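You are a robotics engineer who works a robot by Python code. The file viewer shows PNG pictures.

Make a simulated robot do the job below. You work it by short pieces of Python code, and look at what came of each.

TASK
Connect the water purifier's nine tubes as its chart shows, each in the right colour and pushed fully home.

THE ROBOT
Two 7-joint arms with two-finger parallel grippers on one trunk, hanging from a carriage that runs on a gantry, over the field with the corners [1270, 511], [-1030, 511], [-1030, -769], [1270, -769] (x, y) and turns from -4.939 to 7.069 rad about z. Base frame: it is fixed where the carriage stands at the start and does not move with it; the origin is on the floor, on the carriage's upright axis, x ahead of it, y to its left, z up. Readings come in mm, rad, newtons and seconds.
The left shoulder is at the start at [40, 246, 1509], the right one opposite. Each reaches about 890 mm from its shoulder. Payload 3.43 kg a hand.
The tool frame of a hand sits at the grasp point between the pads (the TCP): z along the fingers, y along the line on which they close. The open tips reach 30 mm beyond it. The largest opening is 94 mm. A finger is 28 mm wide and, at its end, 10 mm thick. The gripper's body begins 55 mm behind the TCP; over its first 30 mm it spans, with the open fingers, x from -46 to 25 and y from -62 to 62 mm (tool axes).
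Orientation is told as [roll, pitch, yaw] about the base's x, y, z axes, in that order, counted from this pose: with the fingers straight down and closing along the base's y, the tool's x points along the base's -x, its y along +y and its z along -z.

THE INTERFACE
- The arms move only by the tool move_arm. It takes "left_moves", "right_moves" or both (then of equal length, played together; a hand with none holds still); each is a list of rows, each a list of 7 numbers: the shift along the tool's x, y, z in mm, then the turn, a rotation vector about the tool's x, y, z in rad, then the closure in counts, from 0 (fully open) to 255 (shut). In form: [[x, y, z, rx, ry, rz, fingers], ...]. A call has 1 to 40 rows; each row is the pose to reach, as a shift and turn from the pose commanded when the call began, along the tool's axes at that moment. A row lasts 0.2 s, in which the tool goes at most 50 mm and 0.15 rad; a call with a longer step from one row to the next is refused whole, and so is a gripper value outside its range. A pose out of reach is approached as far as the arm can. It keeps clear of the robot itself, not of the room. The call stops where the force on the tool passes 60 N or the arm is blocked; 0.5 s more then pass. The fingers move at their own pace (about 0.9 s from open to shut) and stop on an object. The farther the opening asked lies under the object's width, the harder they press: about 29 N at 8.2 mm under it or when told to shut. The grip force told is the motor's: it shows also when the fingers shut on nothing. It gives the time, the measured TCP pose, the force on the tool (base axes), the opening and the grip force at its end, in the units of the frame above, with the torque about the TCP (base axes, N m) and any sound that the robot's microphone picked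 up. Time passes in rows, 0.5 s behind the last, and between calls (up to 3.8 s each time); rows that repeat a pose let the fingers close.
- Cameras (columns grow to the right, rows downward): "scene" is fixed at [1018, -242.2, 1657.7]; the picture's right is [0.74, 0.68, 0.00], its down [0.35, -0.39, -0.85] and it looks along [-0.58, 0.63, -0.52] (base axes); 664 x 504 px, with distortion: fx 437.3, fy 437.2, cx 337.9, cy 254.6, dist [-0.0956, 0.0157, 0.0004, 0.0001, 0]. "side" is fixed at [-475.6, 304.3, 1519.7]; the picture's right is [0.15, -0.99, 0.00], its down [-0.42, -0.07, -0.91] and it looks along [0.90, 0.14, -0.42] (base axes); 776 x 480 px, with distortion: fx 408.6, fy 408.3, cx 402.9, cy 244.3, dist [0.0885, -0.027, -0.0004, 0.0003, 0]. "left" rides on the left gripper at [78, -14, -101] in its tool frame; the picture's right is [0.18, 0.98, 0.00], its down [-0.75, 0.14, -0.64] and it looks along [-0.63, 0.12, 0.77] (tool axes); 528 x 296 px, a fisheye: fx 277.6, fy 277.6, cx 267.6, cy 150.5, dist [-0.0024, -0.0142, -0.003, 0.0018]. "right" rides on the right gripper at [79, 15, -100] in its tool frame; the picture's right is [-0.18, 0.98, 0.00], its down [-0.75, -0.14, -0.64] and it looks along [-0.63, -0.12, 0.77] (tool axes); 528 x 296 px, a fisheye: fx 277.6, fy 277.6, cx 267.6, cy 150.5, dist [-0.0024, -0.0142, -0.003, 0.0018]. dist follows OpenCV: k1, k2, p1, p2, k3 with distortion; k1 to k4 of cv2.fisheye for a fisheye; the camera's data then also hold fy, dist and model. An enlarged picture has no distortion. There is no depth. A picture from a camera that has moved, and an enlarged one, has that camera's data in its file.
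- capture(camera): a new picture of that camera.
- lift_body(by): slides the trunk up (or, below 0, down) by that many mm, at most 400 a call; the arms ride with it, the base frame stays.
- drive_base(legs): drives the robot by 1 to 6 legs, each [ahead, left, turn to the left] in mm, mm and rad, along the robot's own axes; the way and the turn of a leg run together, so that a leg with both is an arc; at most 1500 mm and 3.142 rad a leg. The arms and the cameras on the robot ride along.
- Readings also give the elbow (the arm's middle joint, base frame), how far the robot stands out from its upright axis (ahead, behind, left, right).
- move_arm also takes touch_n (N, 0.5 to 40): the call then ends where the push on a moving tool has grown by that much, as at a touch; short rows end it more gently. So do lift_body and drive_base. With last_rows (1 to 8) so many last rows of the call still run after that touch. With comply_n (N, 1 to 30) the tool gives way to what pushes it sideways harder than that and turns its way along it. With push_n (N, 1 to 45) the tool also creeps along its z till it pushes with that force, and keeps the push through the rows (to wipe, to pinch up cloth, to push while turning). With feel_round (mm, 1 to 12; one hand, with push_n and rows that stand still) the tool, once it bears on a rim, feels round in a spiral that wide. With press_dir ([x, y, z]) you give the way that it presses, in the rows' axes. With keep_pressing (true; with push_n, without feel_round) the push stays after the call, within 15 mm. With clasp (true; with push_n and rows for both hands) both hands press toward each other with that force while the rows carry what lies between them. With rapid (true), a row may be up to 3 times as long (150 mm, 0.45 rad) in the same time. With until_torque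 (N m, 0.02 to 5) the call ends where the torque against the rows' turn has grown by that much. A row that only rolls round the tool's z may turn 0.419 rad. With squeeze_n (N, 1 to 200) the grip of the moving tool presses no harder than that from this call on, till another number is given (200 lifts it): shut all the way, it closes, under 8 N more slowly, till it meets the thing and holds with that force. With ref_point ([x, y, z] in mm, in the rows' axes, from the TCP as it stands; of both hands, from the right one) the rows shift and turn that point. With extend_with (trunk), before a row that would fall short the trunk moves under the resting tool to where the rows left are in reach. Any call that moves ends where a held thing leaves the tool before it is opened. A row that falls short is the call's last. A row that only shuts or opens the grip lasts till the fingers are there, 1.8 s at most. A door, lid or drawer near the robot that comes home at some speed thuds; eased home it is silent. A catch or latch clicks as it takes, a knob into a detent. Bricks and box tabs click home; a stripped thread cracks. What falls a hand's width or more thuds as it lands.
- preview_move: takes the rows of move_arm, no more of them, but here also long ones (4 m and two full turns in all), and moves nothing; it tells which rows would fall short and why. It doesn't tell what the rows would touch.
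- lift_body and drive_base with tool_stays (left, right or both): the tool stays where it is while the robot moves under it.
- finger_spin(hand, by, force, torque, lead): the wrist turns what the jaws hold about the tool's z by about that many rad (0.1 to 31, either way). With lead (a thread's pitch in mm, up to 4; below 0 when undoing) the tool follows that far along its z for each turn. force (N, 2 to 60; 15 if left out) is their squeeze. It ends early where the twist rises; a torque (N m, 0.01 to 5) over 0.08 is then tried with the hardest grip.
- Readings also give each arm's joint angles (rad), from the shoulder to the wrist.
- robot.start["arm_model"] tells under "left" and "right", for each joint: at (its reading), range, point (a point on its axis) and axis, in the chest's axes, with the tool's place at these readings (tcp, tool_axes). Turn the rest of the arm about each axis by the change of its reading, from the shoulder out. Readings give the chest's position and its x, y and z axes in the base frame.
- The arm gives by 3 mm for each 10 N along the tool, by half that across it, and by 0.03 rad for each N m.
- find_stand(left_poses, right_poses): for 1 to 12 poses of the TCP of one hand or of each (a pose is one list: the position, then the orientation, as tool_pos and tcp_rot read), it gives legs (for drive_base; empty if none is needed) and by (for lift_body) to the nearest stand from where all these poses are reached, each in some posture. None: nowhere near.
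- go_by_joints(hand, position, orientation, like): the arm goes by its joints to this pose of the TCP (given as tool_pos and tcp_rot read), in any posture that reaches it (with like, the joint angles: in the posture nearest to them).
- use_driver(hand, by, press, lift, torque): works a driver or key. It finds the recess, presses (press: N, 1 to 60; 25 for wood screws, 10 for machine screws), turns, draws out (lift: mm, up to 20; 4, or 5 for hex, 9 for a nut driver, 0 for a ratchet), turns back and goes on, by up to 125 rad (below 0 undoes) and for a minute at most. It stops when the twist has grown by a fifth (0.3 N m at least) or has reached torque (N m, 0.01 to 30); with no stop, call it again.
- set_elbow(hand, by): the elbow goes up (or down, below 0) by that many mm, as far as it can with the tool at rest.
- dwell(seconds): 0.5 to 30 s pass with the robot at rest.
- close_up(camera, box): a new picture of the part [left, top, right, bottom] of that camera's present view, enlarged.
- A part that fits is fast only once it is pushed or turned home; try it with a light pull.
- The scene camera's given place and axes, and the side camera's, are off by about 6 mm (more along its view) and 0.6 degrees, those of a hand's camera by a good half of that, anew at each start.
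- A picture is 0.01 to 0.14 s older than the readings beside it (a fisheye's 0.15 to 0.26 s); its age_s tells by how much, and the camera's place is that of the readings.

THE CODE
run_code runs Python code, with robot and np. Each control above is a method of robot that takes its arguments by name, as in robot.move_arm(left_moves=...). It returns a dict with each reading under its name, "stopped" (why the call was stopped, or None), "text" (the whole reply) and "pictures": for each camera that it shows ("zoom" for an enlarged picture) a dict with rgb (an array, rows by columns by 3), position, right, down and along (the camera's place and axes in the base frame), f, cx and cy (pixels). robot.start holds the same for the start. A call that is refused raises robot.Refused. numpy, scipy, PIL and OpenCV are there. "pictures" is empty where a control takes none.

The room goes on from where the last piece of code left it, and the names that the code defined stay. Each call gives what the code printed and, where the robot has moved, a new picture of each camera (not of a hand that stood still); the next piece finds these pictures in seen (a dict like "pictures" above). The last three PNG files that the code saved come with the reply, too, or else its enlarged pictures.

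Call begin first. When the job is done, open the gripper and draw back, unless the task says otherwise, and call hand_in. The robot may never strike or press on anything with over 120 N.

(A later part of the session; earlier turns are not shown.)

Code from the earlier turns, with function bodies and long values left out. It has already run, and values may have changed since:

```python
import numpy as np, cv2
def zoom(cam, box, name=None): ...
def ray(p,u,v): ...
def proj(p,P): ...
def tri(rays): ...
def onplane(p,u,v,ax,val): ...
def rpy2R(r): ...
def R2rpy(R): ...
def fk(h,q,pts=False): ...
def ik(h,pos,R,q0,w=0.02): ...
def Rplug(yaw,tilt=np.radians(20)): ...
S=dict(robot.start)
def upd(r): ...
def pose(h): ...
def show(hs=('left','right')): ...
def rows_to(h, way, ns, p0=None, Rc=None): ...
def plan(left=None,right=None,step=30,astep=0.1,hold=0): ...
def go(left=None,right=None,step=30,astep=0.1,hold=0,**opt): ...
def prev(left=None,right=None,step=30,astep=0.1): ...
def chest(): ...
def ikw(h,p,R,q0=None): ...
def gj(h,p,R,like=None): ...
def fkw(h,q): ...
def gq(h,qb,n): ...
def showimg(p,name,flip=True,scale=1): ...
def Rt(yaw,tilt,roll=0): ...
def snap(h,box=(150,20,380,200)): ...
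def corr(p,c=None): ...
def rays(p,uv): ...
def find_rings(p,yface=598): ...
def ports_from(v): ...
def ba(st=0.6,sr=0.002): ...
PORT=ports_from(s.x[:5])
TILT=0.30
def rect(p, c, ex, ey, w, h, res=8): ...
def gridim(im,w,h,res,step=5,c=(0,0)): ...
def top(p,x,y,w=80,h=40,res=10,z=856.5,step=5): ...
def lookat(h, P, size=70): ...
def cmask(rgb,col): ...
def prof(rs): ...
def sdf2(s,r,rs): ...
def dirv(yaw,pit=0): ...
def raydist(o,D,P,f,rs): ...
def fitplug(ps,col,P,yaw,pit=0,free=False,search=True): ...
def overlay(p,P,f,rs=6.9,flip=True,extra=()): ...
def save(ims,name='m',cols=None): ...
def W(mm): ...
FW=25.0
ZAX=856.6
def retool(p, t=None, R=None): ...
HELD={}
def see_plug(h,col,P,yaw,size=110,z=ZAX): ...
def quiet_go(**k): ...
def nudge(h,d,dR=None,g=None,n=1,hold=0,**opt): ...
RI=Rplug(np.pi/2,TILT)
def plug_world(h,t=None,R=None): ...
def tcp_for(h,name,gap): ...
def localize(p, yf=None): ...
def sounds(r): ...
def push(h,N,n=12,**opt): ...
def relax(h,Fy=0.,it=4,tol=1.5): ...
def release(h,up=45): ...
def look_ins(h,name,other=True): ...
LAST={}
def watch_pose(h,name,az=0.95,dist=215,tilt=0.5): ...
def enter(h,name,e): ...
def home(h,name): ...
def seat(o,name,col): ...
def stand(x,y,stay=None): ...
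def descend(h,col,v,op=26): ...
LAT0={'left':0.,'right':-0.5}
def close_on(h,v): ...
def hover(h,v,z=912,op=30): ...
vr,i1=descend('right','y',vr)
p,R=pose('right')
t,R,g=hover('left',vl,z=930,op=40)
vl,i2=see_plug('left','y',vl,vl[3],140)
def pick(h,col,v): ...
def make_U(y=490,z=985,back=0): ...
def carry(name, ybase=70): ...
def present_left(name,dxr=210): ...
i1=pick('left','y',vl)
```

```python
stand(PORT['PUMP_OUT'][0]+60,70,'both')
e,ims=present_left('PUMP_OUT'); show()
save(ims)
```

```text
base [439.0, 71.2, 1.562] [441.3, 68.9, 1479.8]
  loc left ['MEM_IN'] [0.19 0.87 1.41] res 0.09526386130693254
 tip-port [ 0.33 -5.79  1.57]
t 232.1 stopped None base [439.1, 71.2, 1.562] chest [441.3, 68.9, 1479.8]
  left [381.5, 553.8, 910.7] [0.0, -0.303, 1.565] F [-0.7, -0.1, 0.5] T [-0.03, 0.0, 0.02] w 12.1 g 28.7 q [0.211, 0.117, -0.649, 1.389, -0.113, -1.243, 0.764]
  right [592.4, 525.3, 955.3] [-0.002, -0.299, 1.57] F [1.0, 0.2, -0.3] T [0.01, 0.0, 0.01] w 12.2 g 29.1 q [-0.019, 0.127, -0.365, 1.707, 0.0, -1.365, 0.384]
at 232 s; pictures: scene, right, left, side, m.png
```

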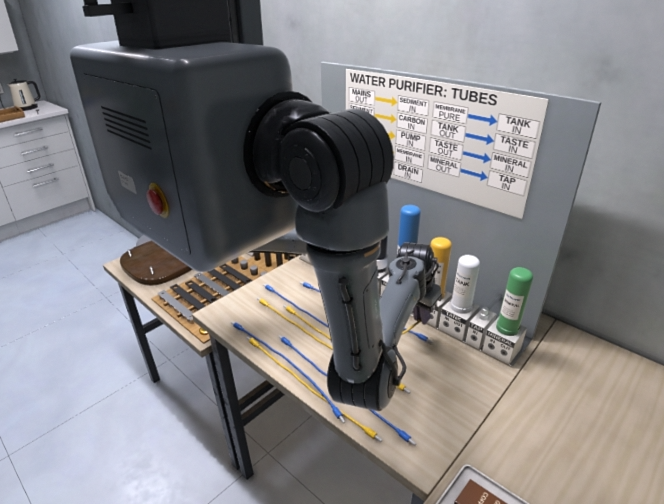

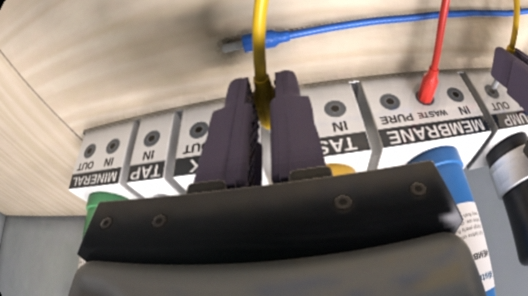

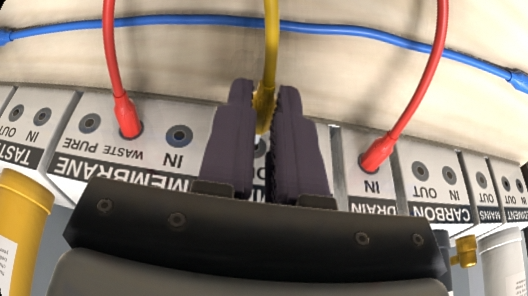

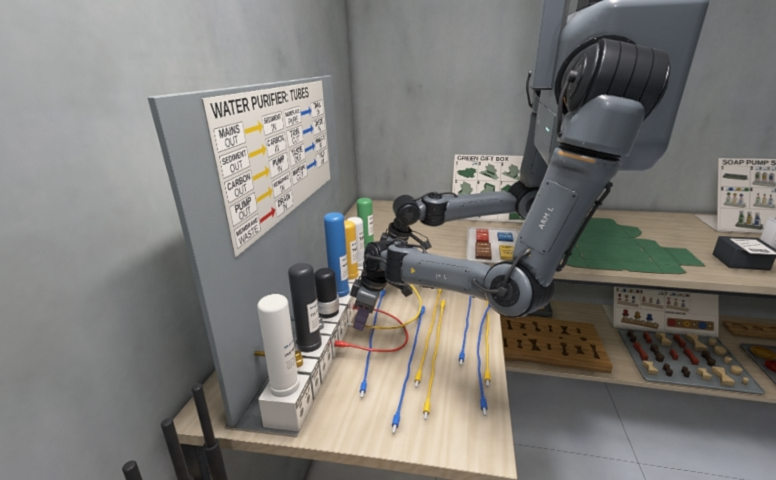

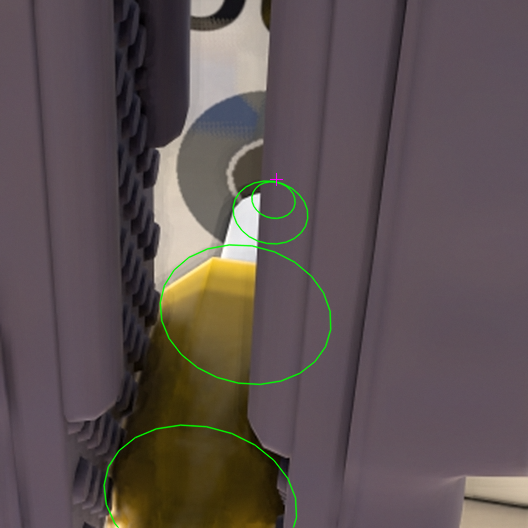

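```python
def plug_in(h,name,e):
    d=enter(h,name,e)
    if d<3: raise RuntimeError('not entered')
    if not home(h,name): raise RuntimeError('no snap')
    release(h)
def present_right(name,first):
    t,R=tcp_for('right',name,6); w=watch_pose('left',name)
    pl,Rl=pose('left'); pr,_=pose('right')
    go(left=[((pl[0]-10,pl[1]-30,985),Rl),(w[0]+[-15,0,10],w[1],W(60))],step=20,astep=0.12)
    go(left=[w,w,w],right=[((t[0],t[1]-12,960),R),(t-[0,8,0],R),(t,R)],step=10,hold=3)
    return look_ins('right',name)
plug_in('left','PUMP_OUT',e*[1,1,0.4])
e,ims=present_right('MEM_IN','PUMP_OUT')
save([seat('left','PUMP_OUT','y')]+ims); show()
```

```text
entered -1.0 F [0.2, -2.0, 2.0] []
Traceback (most recent call last):
  File "code46", line 13, in <module>
    plug_in('left','PUMP_OUT',e*[1,1,0.4])
    ~~~~~~~^^^^^^^^^^^^^^^^^^^^^^^^^^^^^^^
  File "code46", line 4, in plug_in
    if d<3: raise RuntimeError('not entered')
            ^^^^^^^^^^^^^^^^^^^^^^^^^^^^^^^^^
RuntimeError: not entered
at 235 s; pictures: scene, left, side
```

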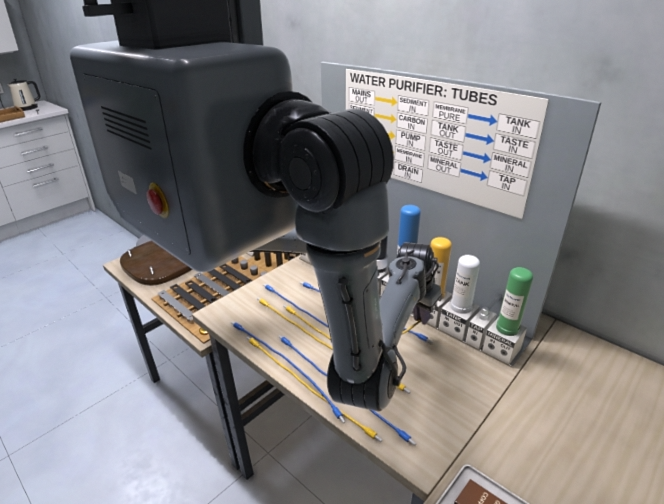

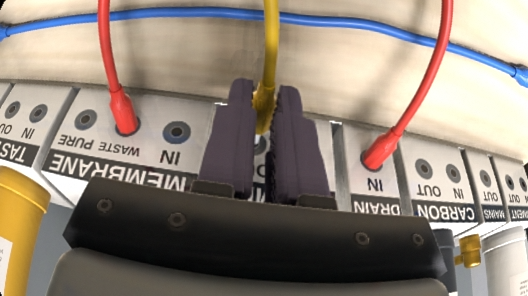

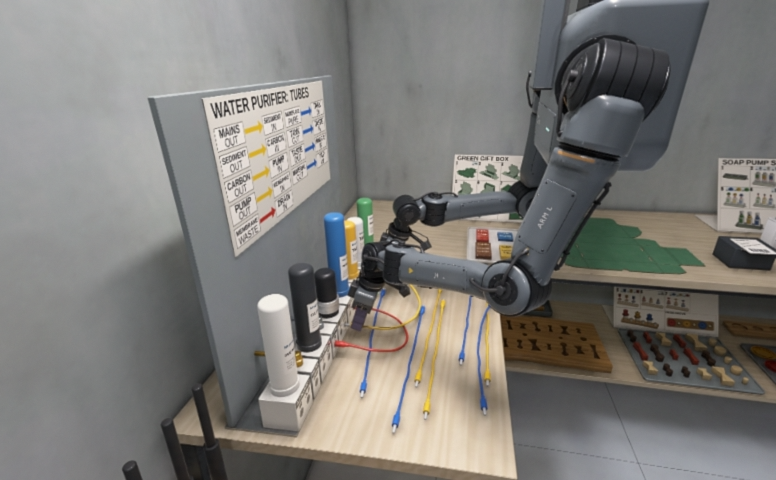

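```python
def look_ins(h,name,other=True):
    a=retool(snap(h,[130,40,400,200])); a,d=localize(a)
    if d is None: d=np.zeros(3)
    P,f=plug_world(h); P=P+d
    print(' tip-port',P+f*17-PORT[name])
    a2=retool(lookat(h,PORT[name]-[0,15,0],70)); a2['position']=a2['position']+d
    ims=[overlay(a2,P,f,extra=[PORT[name]])]
    if other:
        o='left' if h=='right' else 'right'
        b0=retool(lookat(o,PORT[name]+[-30 if o=='left' else 40,0,0],130)); b0,d2=localize(b0)
        b=retool(lookat(o,PORT[name]+[0,-10,0],45))
        if d2 is not None: b['position']=b['position']+d2
        ims.append(overlay(b,P,f,extra=[PORT[name]])); LAST['b']=b
    LAST['a']=a2; LAST['P']=P; LAST['f']=f
    return P+f*17-PORT[name],ims
e,ims=look_ins('left','PUMP_OUT'); save(ims); show()
```

```text
loc left ['MEM_IN'] [-0.8   0.58  0.54] res 0.05007146059426759
 tip-port [-0.59 -0.58  0.7 ]
  loc right ['MEM_IN'] [-0.24  0.34  0.66] res 0.04769682859745217
t 235.0 stopped stopped in row 9 (left hand): the force on the tool changed by as much as was asked; the commanded pose now lies on the row's line, as far along as the tool got base [439.1, 71.2, 1.562] chest [441.4, 68.7, 1479.7]
  left [381.5, 559.3, 910.7] [0.0, -0.303, 1.563] F [0.2, -2.0, 2.0] T [0.0, -0.02, -0.04] w 12.1 g 28.6 q [0.222, 0.11, -0.639, 1.368, -0.119, -1.234, 0.757]
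  right [592.6, 524.9, 955.3] [-0.002, -0.299, 1.57] F [-0.1, -1.1, -0.3] T [0.01, -0.04, 0.0] w 12.2 g 29.5 q [-0.021, 0.127, -0.365, 1.707, 0.002, -1.365, 0.384]
at 235 s; pictures: m.png
```

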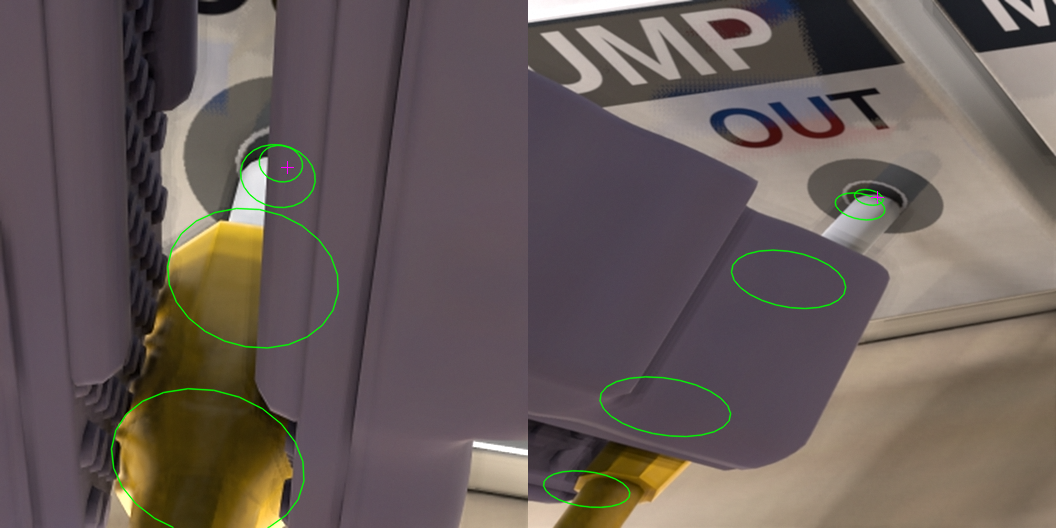

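```python
nudge('left',[0,-2,0])
plug_in('left','PUMP_OUT',np.array([-0.2,-2.6,-1.1]))
e,ims=present_right('MEM_IN','PUMP_OUT')
save([seat('left','PUMP_OUT','y')]+ims); show()
```

```text
entered -0.6 F [0.4, -1.1, 1.0] []
Traceback (most recent call last):
  File "code48", line 3, in <module>
    plug_in('left','PUMP_OUT',np.array([-0.2,-2.6,-1.1]))
    ~~~~~~~^^^^^^^^^^^^^^^^^^^^^^^^^^^^^^^^^^^^^^^^^^^^^^
  File "code46", line 4, in plug_in
    if d<3: raise RuntimeError('not entered')
            ^^^^^^^^^^^^^^^^^^^^^^^^^^^^^^^^^
RuntimeError: not entered
at 238 s; pictures: scene, side
```

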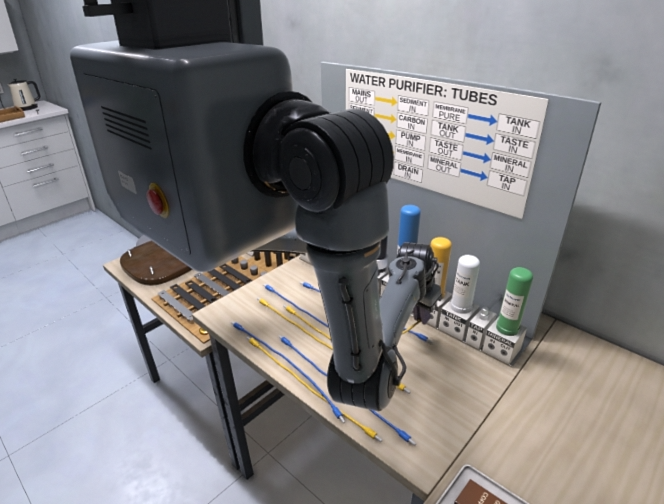

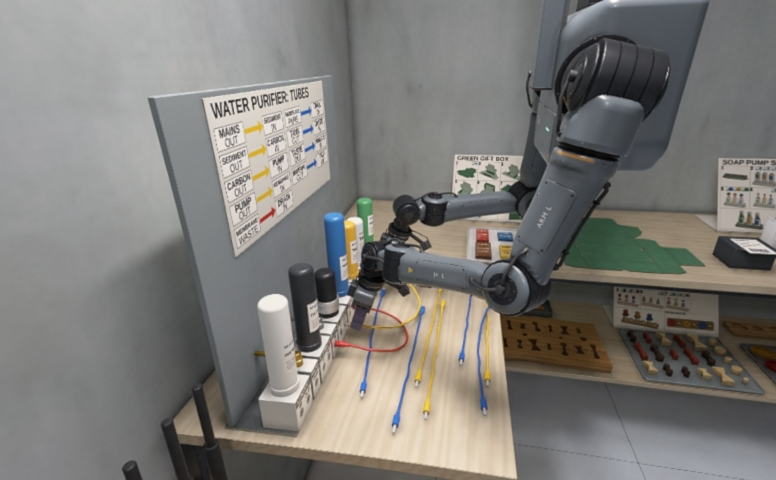

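```python
e,ims=look_ins('left','PUMP_OUT'); 
b=lookat('right',PORT['PUMP_OUT']+[0,-5,0],26)
save(ims+[b['rgb'][::-1,::-1]]); show()
```

```text
loc left ['MEM_IN'] [0.12 0.67 1.03] res 0.06844933925151508
 tip-port [-0.35  0.26  2.46]
  loc right ['MEM_IN'] [-0.19  0.33  0.59] res 0.04373532689402282
t 238.1 stopped stopped in row 6 (left hand): the force on the tool changed by as much as was asked; the commanded pose now lies on the row's line, as far along as the tool got base [439.1, 71.2, 1.562] chest [441.3, 68.9, 1479.7]
  left [381.1, 560.0, 911.9] [0.001, -0.305, 1.569] F [0.4, -1.1, 1.0] T [0.03, -0.04, -0.01] w 12.1 g 29.2 q [0.225, 0.108, -0.641, 1.367, -0.115, -1.236, 0.757]
  right [592.4, 525.3, 955.4] [-0.002, -0.299, 1.57] F [-0.8, 0.5, -0.7] T [0.0, 0.0, 0.01] w 12.2 g 28.6 q [-0.021, 0.127, -0.365, 1.707, 0.002, -1.365, 0.384]
at 238 s; pictures: m.png
```

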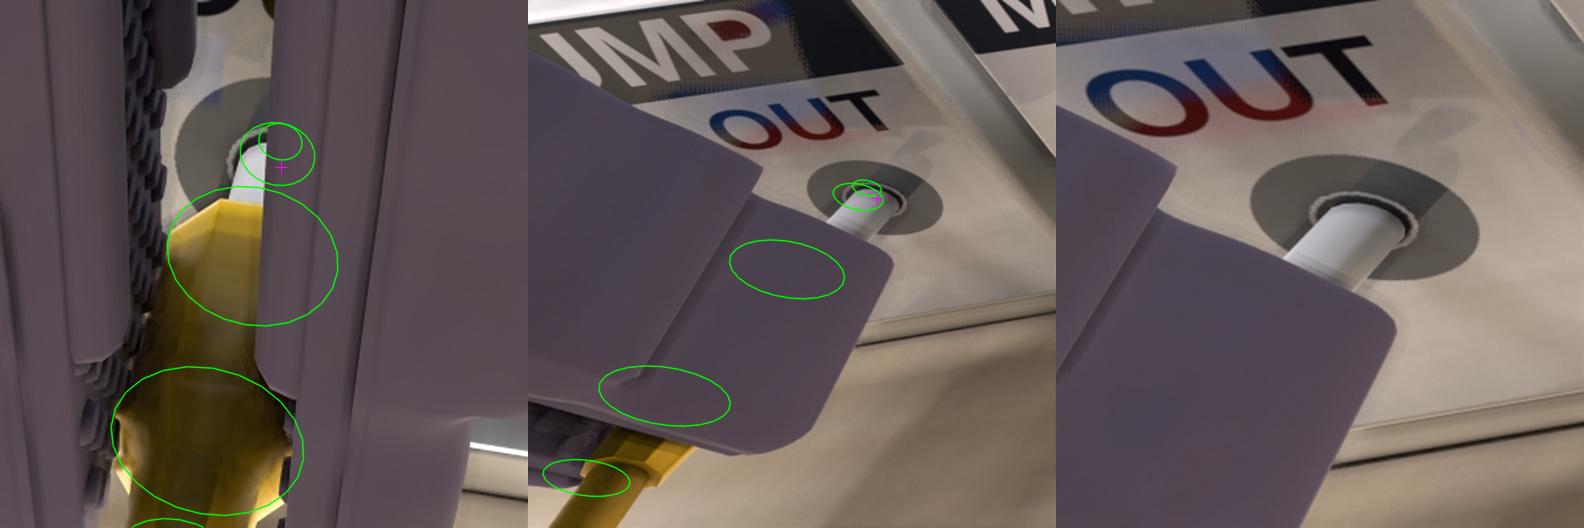

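```python
r=push('left',20,10,feel_round=2)
P,f=plug_world('left'); print(P-PORT['PUMP_OUT']); show(['left'])
b=lookat('right',PORT['PUMP_OUT']+[0,-15,0],45)
save([b['rgb'][::-1,::-1]])
```

```text
push 20 ['the left tool went since the first touch: [0.2, 16.2, 2.0]', 'heard: snap', 'stopped in row 10 (left hand): it sank and bears again, or is held from two sides; the commanded pose is now the measured one'] F [0.2, -4.2, 0.2] T [-0.05, -0.02, -0.01] w 12.1
[-0.36 -2.37  1.8 ]
t 241.6 stopped stopped in row 10 (left hand): it sank and bears again, or is held from two sides; the commanded pose is now the measured one base [439.1, 71.4, 1.562] chest [441.4, 68.5, 1479.7]
  left [381.4, 577.1, 914.2] [0.008, -0.228, 1.566] F [0.2, -4.2, 0.2] T [-0.05, -0.02, -0.01] w 12.1 g 28.9 q [0.278, 0.035, -0.546, 1.269, -0.182, -1.292, 0.717]
at 242 s; pictures: scene, left, side, m.png
```

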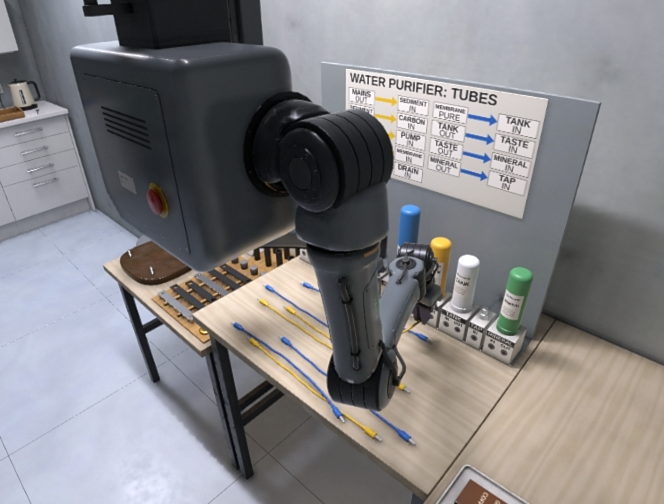

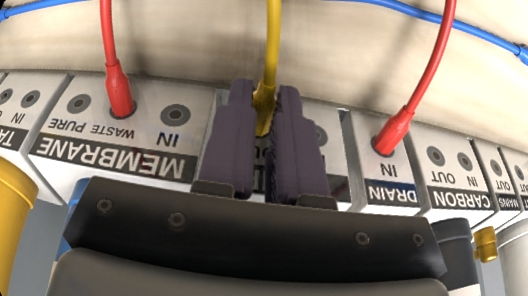

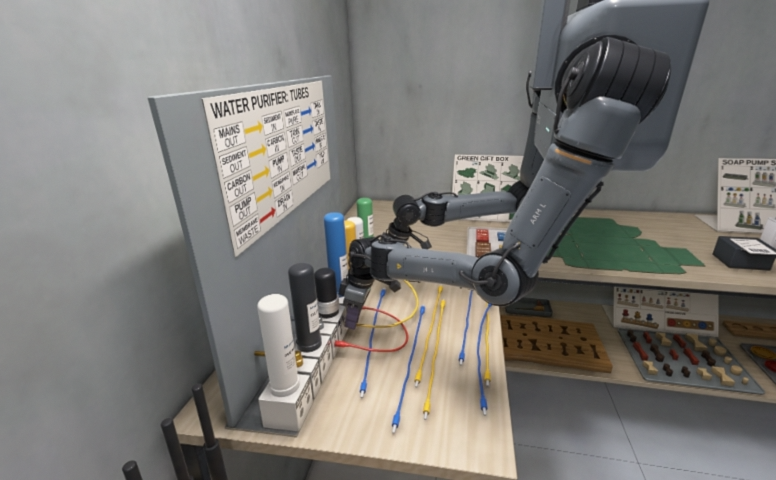

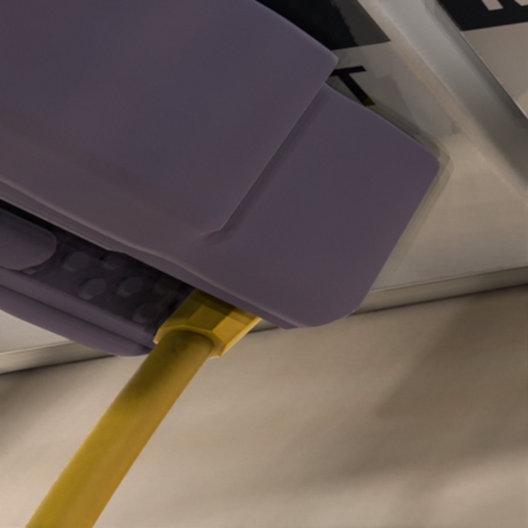

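```python
y0=pose('left')[0][1]; relax('left',4,it=3,tol=1.5); print('moved',pose('left')[0][1]-y0); relax('left',0,it=2,tol=2.5)
release('left')
e,ims=present_right('MEM_IN','PUMP_OUT')
save([seat('left','PUMP_OUT','y')]+ims); show()
```

```text
relax 4 [381.5 576.8 914. ] [-1.0, 2.7, -0.6]
moved -0.3000000000000682
 relax 0 [381.5 576.9 914. ] [0.0, 1.3, -2.3]
 open 20.0 [-0.8, -0.9, -0.1]
  loc right ['PURE'] [ 0.44 -0.4  -0.22] res 0.03222480580956244
 tip-port [-0.78 -6.19 -2.84]
  loc left ['PUMP_IN'] [-1.18 -0.01 -1.19] res 0.05796601310939309
  loc left ['PUMP_IN', 'TAP', 'TANK_OUT', 'TANK_IN', 'MIN_OUT', 'MIN_IN'] [-0.44  1.33 -1.9 ] res 0.35462426770271804
 seat PUMP_OUT [0.46 1.09 0.  ] rms 0.19
t 258.8 stopped None base [439.1, 71.2, 1.562] chest [441.3, 68.9, 1480.1]
  left [288.7, 463.9, 983.0] [-0.003, -0.497, 0.621] F [-0.1, -0.8, 0.9] T [0.0, 0.01, 0.0] w 93.9 g 0.1 q [-0.019, 0.51, -0.319, 1.868, -1.089, -0.777, 0.661]
  right [427.9, 554.8, 908.1] [-0.002, -0.299, 1.57] F [0.4, 0.5, -0.3] T [-0.02, -0.03, 0.0] w 12.2 g 29.1 q [0.271, -0.056, -0.756, 1.213, 0.18, -1.225, 0.585]
at 259 s; pictures: scene, right, left, side, m.png
```

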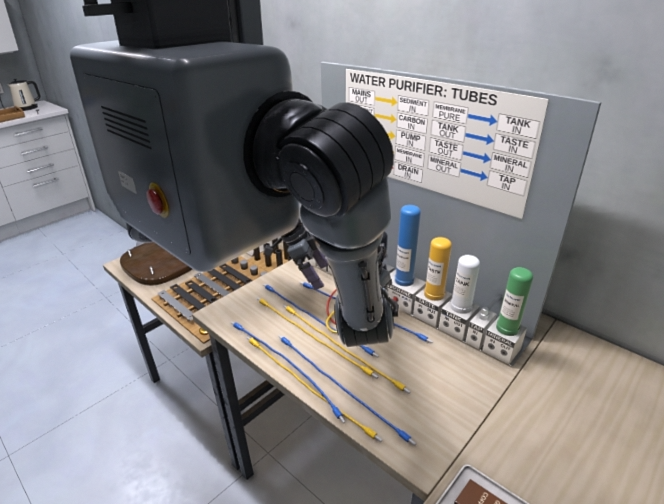

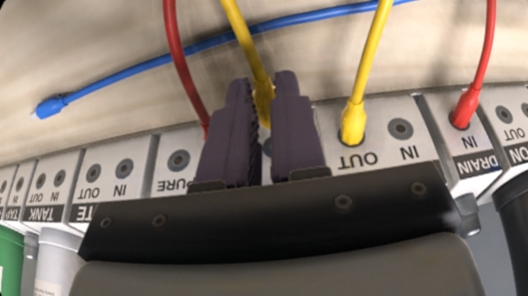

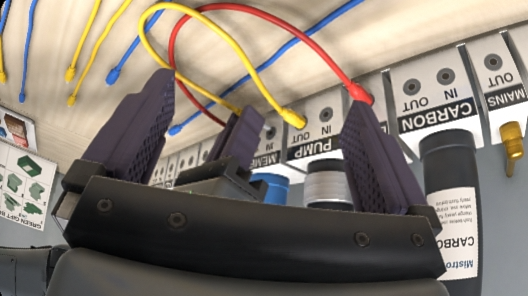

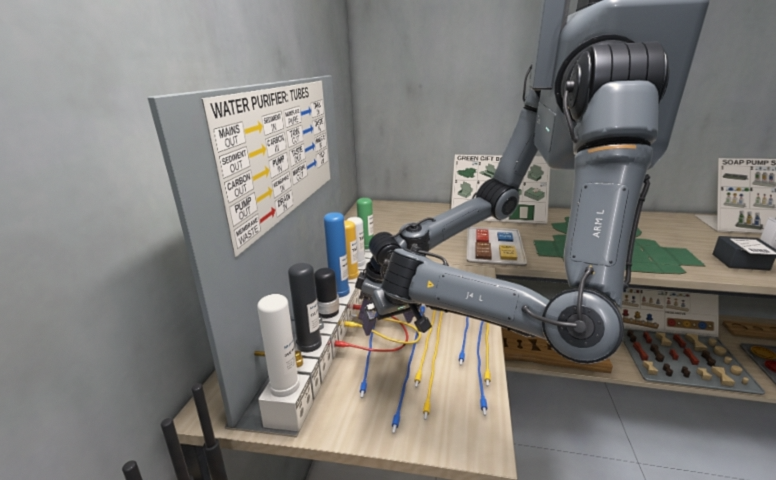

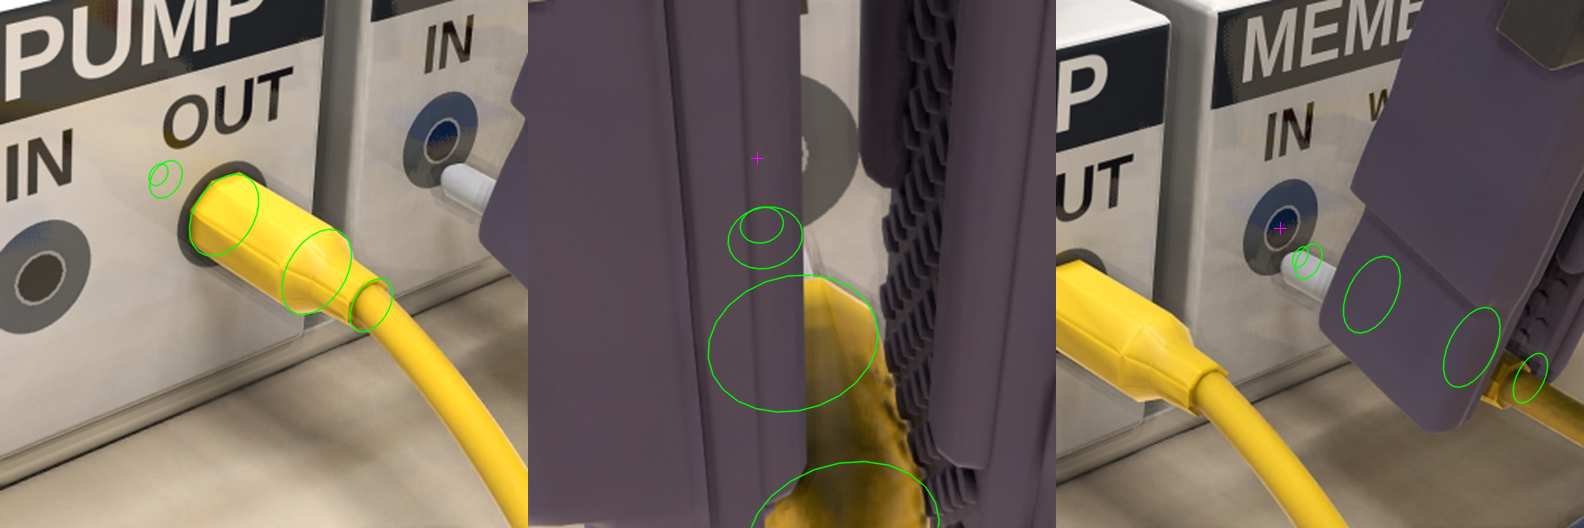

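```python
BIAS={'left':(2.0,-1.2),'right':(1.5,-1.4)}; FW=24.0
def close_on(h,v):
    f=dirv(v[3]); l=np.array([-f[1],f[0],0]); H=HELD[h]
    d=f*(H['fwd']-FW)+l*(H['lat']-LAT0[h])+[0,0,0.3]
    if np.linalg.norm(d)>6: raise RuntimeError('large correction %s'%d)
    nudge(h,d); H['fwd']=FW+BIAS[h][0]; H['dz']+=-0.3+BIAS[h][1]; H['lat']=LAT0[h]
    nudge(h,[0,0,0],g=255,hold=4); print(' grip',h,S[h+'_width'],S[h+'_grip_force'],S[h+'_ft_force'])
    if not 11<S[h+'_width']<14: raise RuntimeError('odd grip width')
HELD['right']['fwd']+=1.5; HELD['right']['dz']-=1.4
nudge('right',[0.8,0,4.4],n=2,hold=3)
e,ims=look_ins('right','MEM_IN'); save(ims)
```

```text
loc right ['PURE'] [ 1.14 -0.1   0.77] res 0.06980182222991971
 tip-port [ 0.23 -4.49  1.16]
  loc left ['PUMP_IN'] [-1.19  0.06 -1.09] res 0.05333523930238471
at 260 s; pictures: scene, right, side, m.png
```

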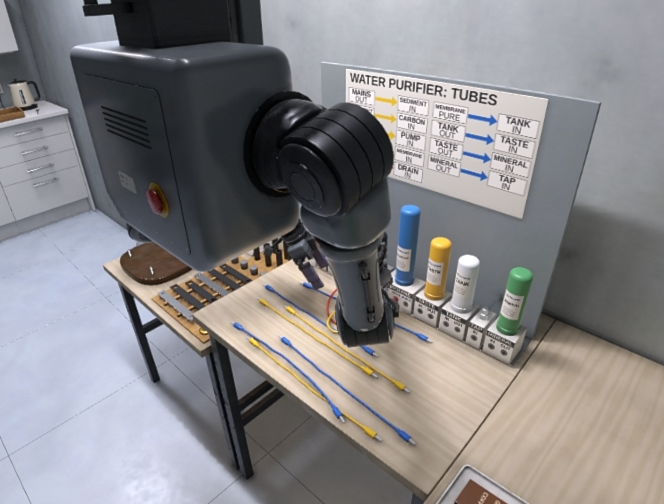

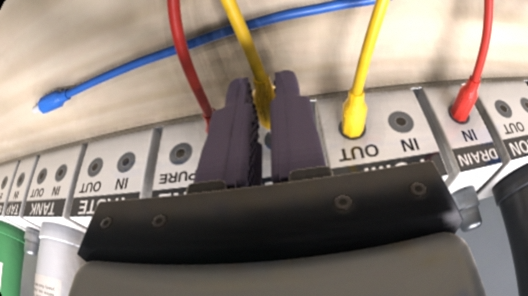

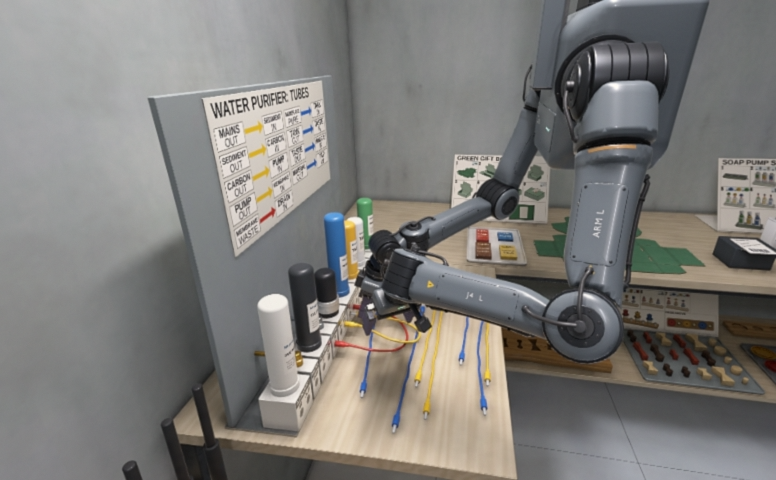

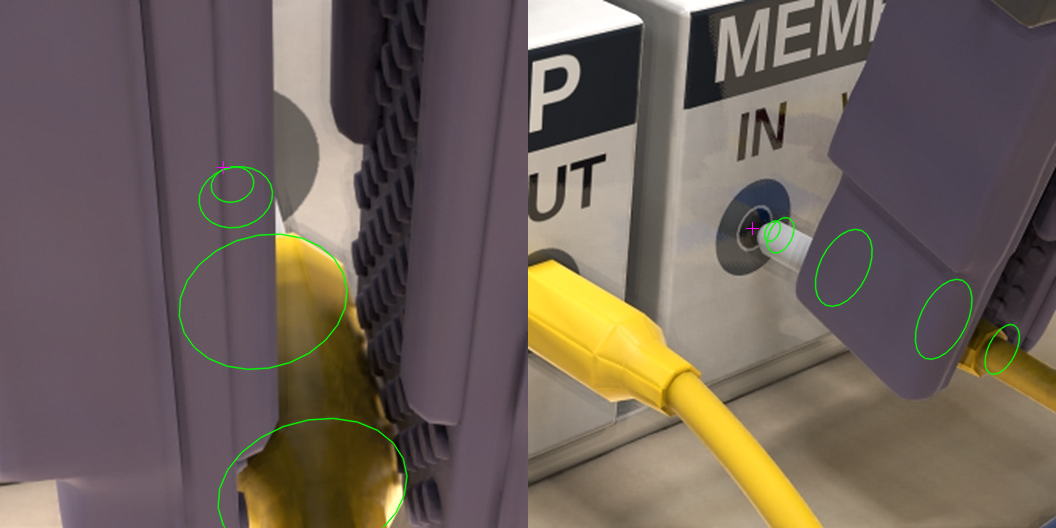

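```python
def enter(h,name,e,N=9):
    nudge(h,[-e[0],0,-e[2]],hold=1)
    y0=pose(h)[0][1]
    import io,contextlib
    with contextlib.redirect_stdout(io.StringIO()): r=nudge(h,[0,16,0],n=16,touch_n=N)
    depth=e[1]+pose(h)[0][1]-y0
    print(' entered %.1f'%depth,'F',S[h+'_ft_force'],[s for s in sounds(r) if 'stopped' not in s]); return depth,('snap' in r['text'])
def plug_in(h,name,e):
    d,sn=enter(h,name,e)
    r=push(h,20,10) if d>3 else push(h,20,10,feel_round=3)
    sn=sn or 'snap' in r['text']
    P,f=plug_world(h); print(' front-port',P-PORT[name],'snap',sn,'rot',S[h+'_tcp_rot'])
    if not sn: raise RuntimeError('no snap')
    F=np.array(S[h+'_ft_force']); nudge(h,np.array([F[0]/5,F[1]/2.5,F[2]/9]),n=3,hold=3)
    y0=pose(h)[0][1]; relax(h,4.5,it=3,tol=2.0); print(' moved under pull %.1f'%(pose(h)[0][1]-y0)); relax(h,0,it=2,tol=2.5)
    release(h)
plug_in('right','MEM_IN',np.array([0.2,-3.5,0.2]))
save([seat('left','MEM_IN','y')])
```

```text
entered 9.6 F [0.8, -5.7, 3.0] []
 push 20 ['heard: snap'] F [0.0, -18.4, 8.4] T [-0.25, -0.03, -0.05] w 12.2
 front-port [-0.03 -1.48  0.43] snap True rot [-0.005, -0.285, 1.57]
 relax 4.5 [429.2 572.6 913. ] [-0.4, 2.2, -1.7]
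 moved under pull -2.1
 relax 0 [429.2 572.6 913. ] [-0.4, 2.2, -1.7]
 open 20.1 [0.3, -0.3, 0.1]
  loc left ['TASTE_OUT', 'TASTE_IN', 'PURE', 'PUMP_IN', 'TAP', 'TANK_OUT', 'TANK_IN', 'MIN_OUT', 'MIN_IN'] [-1.26  1.39 -0.14] res 0.15510818533653037
 seat MEM_IN [0.2  0.08 0.  ] rms 0.17
at 274 s; pictures: scene, right, side, m.png
```

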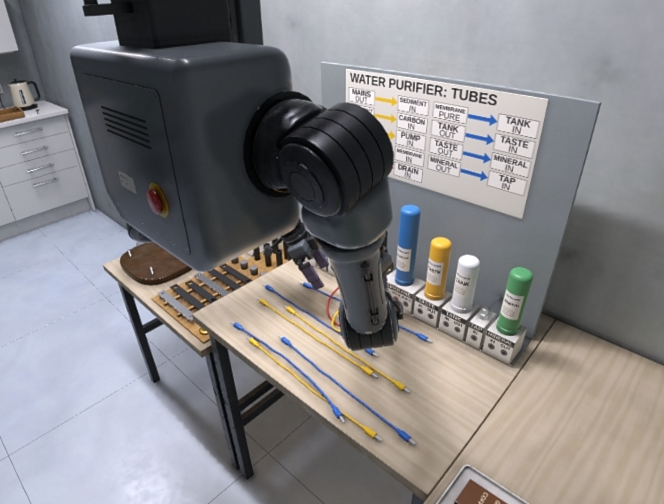

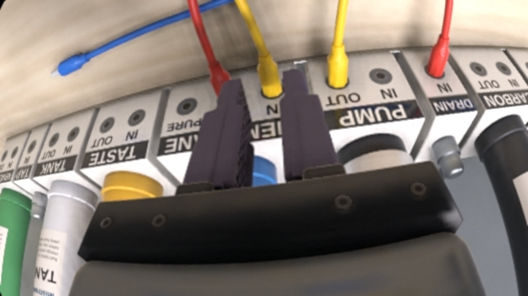

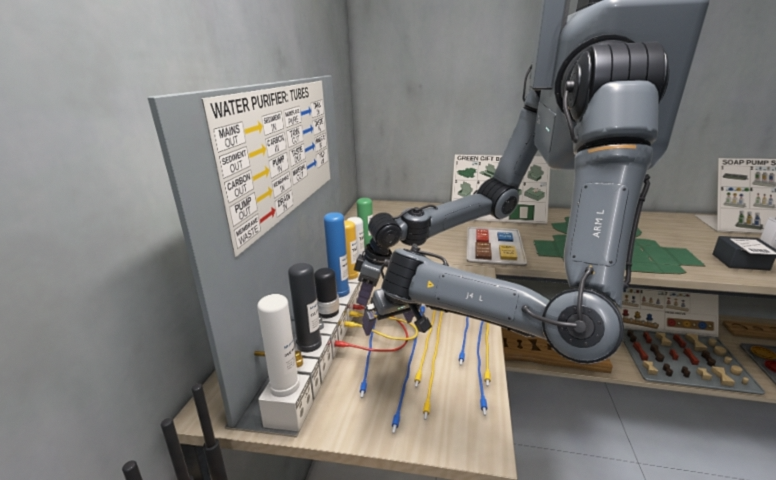

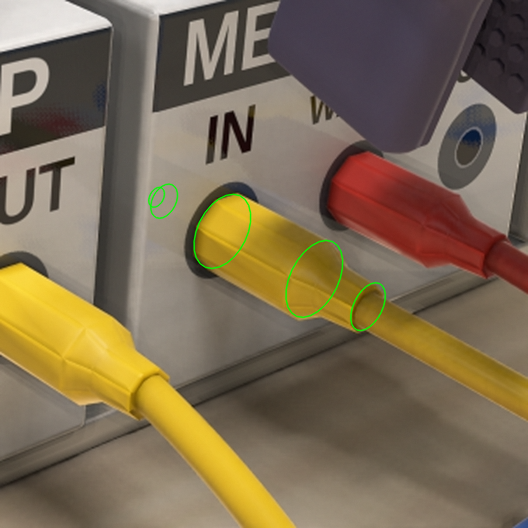

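```python
def park(xl=None,xr=None,y=470):
    pl,_=pose('left'); pr,_=pose('right')
    go(left=((pl[0] if xl is None else xl,y,995),RI,W(36)),right=((pr[0] if xr is None else xr,y,995),RI,W(36)),step=20,astep=0.12)
park(280,520)
stand(600,70)
vr=np.array([607,542,ZAX,-0.03,0,6.8])
t,R,g=hover('right',vr,z=925,op=36)
go(left=((330,450,995),Rplug(2.3,TILT)),right=(np.array([t[0]+30,490,975]),R,g),step=20)
go(right=(t-[0,25,0],R,g),step=15)
go(right=(t,R,g),step=4,touch_n=4,hold=2)
vr,i1=see_plug('right','b',vr,vr[3],120)
save([i1]); show()
```

```text
base [604.0, 71.2, 1.567] [604.1, 68.7, 1480.6]
 plug right [607.03 543.25 856.6    0.01   0.     6.34] rms 0.31 n 177
t 285.9 stopped None base [604.5, 71.1, 1.567] chest [604.5, 68.6, 1480.9]
  left [330.6, 449.7, 994.6] [-0.003, -0.298, 2.298] F [0.0, 0.2, 0.4] T [0.01, -0.01, -0.02] w 35.9 g 0.1 q [-0.204, 0.234, -0.033, 1.99, -0.723, -1.564, 1.559]
  right [582.9, 543.2, 923.1] [-0.004, -0.299, -0.03] F [-0.6, 0.0, 0.2] T [0.0, -0.01, 0.02] w 36.2 g 0.0 q [0.494, -0.251, -0.824, 0.833, 0.389, -1.576, 2.021]
at 286 s; pictures: scene, right, left, side, m.png
```

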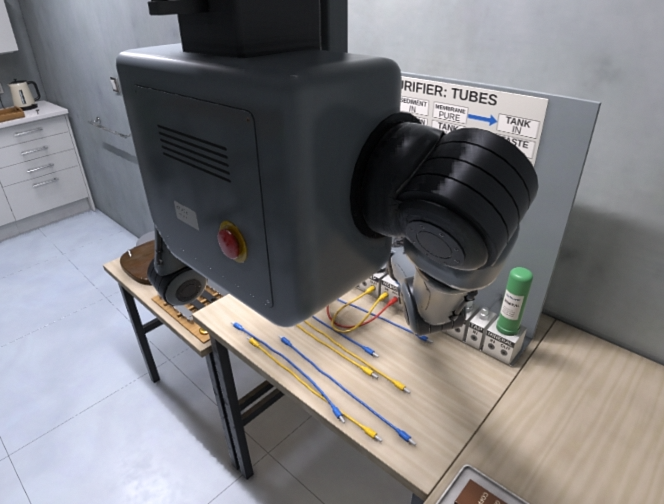

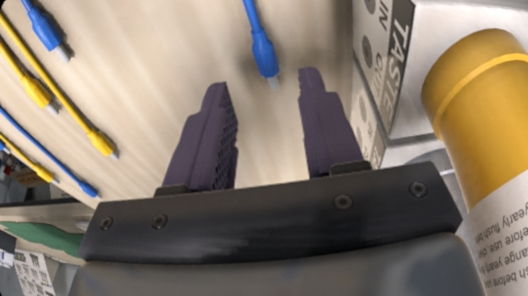

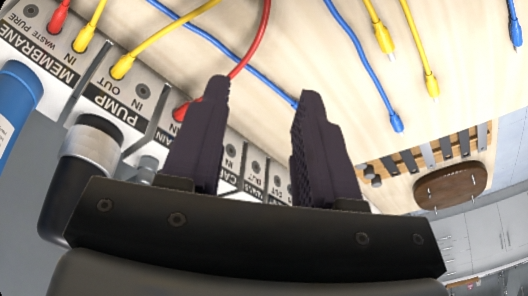

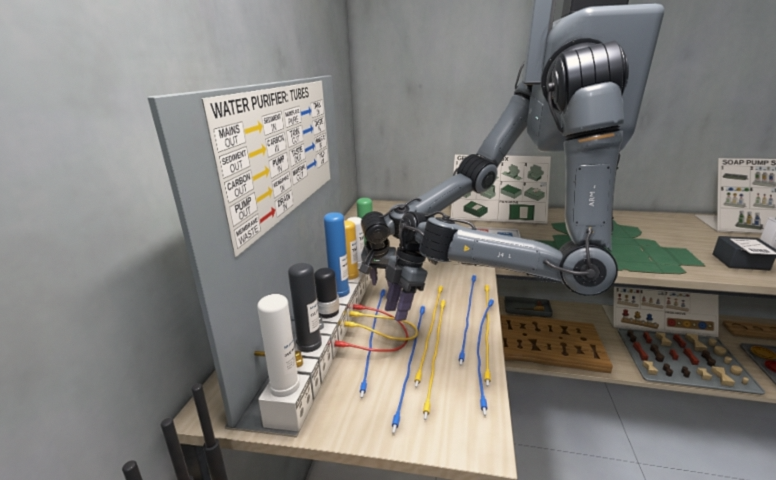

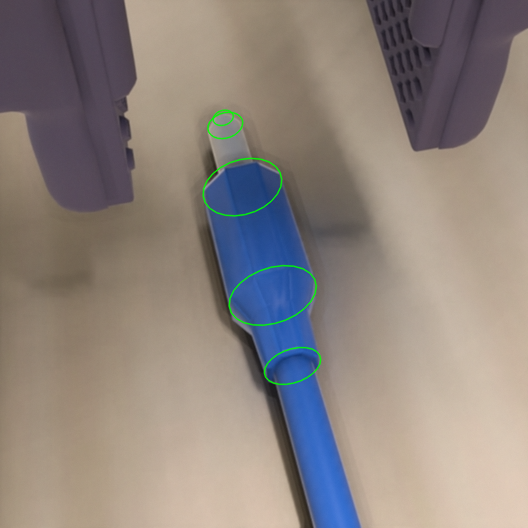

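```python
vr,i1=descend('right','b',vr); close_on('right',vr)
p,R=pose('right')
go(right=[(p+[5,-3,10],R),(p+[110,-55,10],Rplug(-0.15,TILT)),(p+[338,-70,12],Rplug(0,TILT))],step=10,hold=2); show(['right'])
vl=np.array([521,510,ZAX,np.pi-0.05,0,6.8])
t,R,g=hover('left',vl,z=935,op=50)
go(left=[(t+[0,-10,50],R,g),(t,R,g)],step=15,hold=2)
vl,i2=see_plug('left','b',vl,vl[3],150)
save([i1,i2]); show()
```

```text
Traceback (most recent call last):
  File "code55", line 2, in <module>
    vr,i1=descend('right','b',vr); close_on('right',vr)
          ~~~~~~~^^^^^^^^^^^^^^^^
  File "code41", line 12, in descend
    if r['stopped']: raise RuntimeError('early touch %s %s'%(pose(h)[0],r['stopped']))
                     ^^^^^^^^^^^^^^^^^^^^^^^^^^^^^^^^^^^^^^^^^^^^^^^^^^^^^^^^^^^^^^^^^
RuntimeError: early touch [585.5 544.2 913.7] stopped in row 4 (right hand): the arm was blocked (upper arm on the robot's body); the commanded pose is now the measured one
at 287 s; hardest press of base, trunk or arm so far: 62 N; pictures: scene, right, side
```

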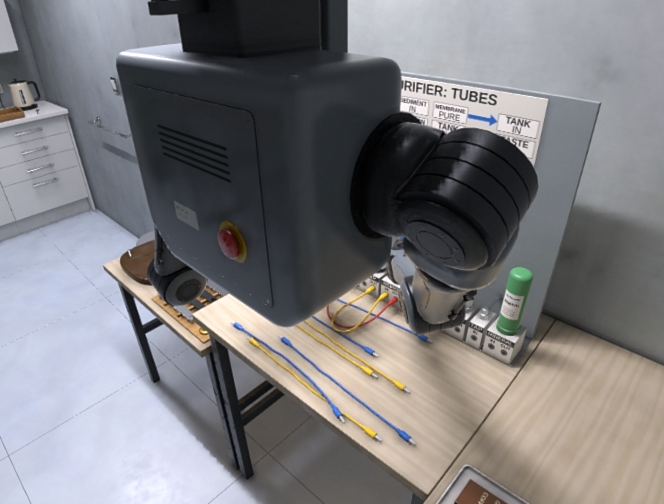

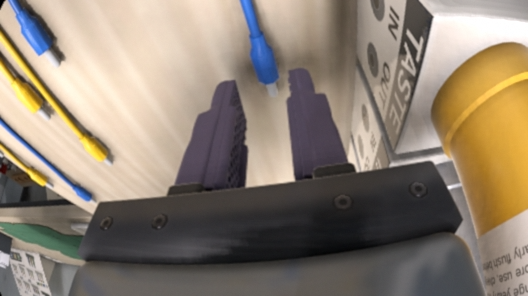

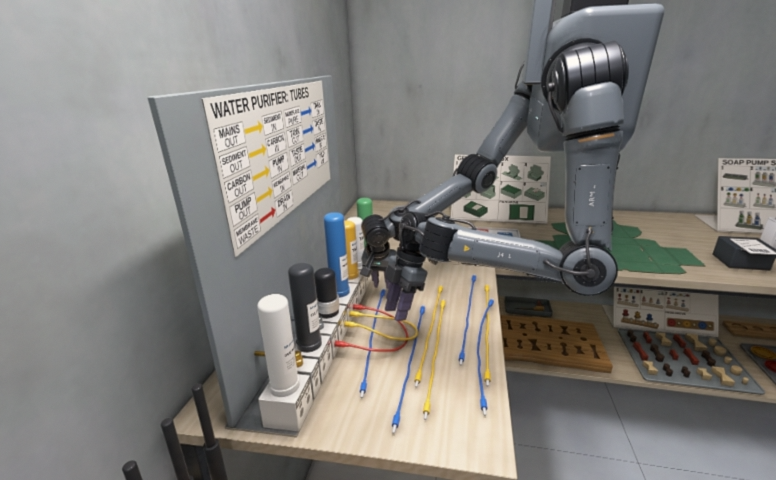

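```python
show()
nudge('right',[0,-4,10],n=3,hold=1); show(['right'])
stand(430,90,'right'); show()
print(S['right_elbow'],S['left_elbow'])
```

```text
t 287.2 stopped stopped in row 4 (right hand): the arm was blocked (upper arm on the robot's body); the commanded pose is now the measured one base [604.5, 71.2, 1.567] chest [604.5, 68.6, 1480.9]
  left [330.6, 449.7, 994.5] [-0.003, -0.298, 2.298] F [0.1, -0.3, -0.3] T [-0.02, 0.02, 0.0] w 35.9 g 0.0 q [-0.204, 0.234, -0.033, 1.988, -0.723, -1.564, 1.559]
  right [585.5, 544.2, 913.7] [-0.002, -0.307, -0.015] F [0.0, 0.2, -0.4] T [-0.01, -0.01, 0.0] w 26.0 g 0.0 q [0.496, -0.258, -0.817, 0.792, 0.379, -1.543, 2.016]
t 288.3 stopped None base [604.5, 71.2, 1.567] chest [604.4, 68.7, 1480.9]
  right [585.1, 539.4, 924.0] [-0.002, -0.307, -0.016] F [-0.1, 0.2, 0.1] T [0.01, 0.01, -0.01] w 26.0 g 0.0 q [0.48, -0.237, -0.843, 0.86, 0.4, -1.587, 2.009]
 base [435.2, 88.7, 1.566] [432.9, 90.9, 1478.9]
t 292.5 stopped None base [435.2, 88.7, 1.566] chest [432.9, 90.9, 1478.9]
  left [160.4, 469.9, 994.3] [-0.003, -0.298, 2.298] F [0.4, 0.6, -0.1] T [-0.01, 0.0, 0.0] w 35.9 g 0.0 q [-0.204, 0.234, -0.033, 1.99, -0.723, -1.564, 1.559]
  right [589.9, 537.4, 922.8] [-0.002, -0.307, -0.016] F [-0.1, -0.2, 0.0] T [0.0, 0.01, 0.02] w 26.0 g 0.0 q [0.253, 0.157, -0.716, 1.377, 0.438, -1.677, 1.798]
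[713.5, 232.9, 1159.3] [112.1, 94.4, 1147.6]
at 293 s; hardest press of base, trunk or arm so far: 62 N; pictures: scene, right, left, side
```

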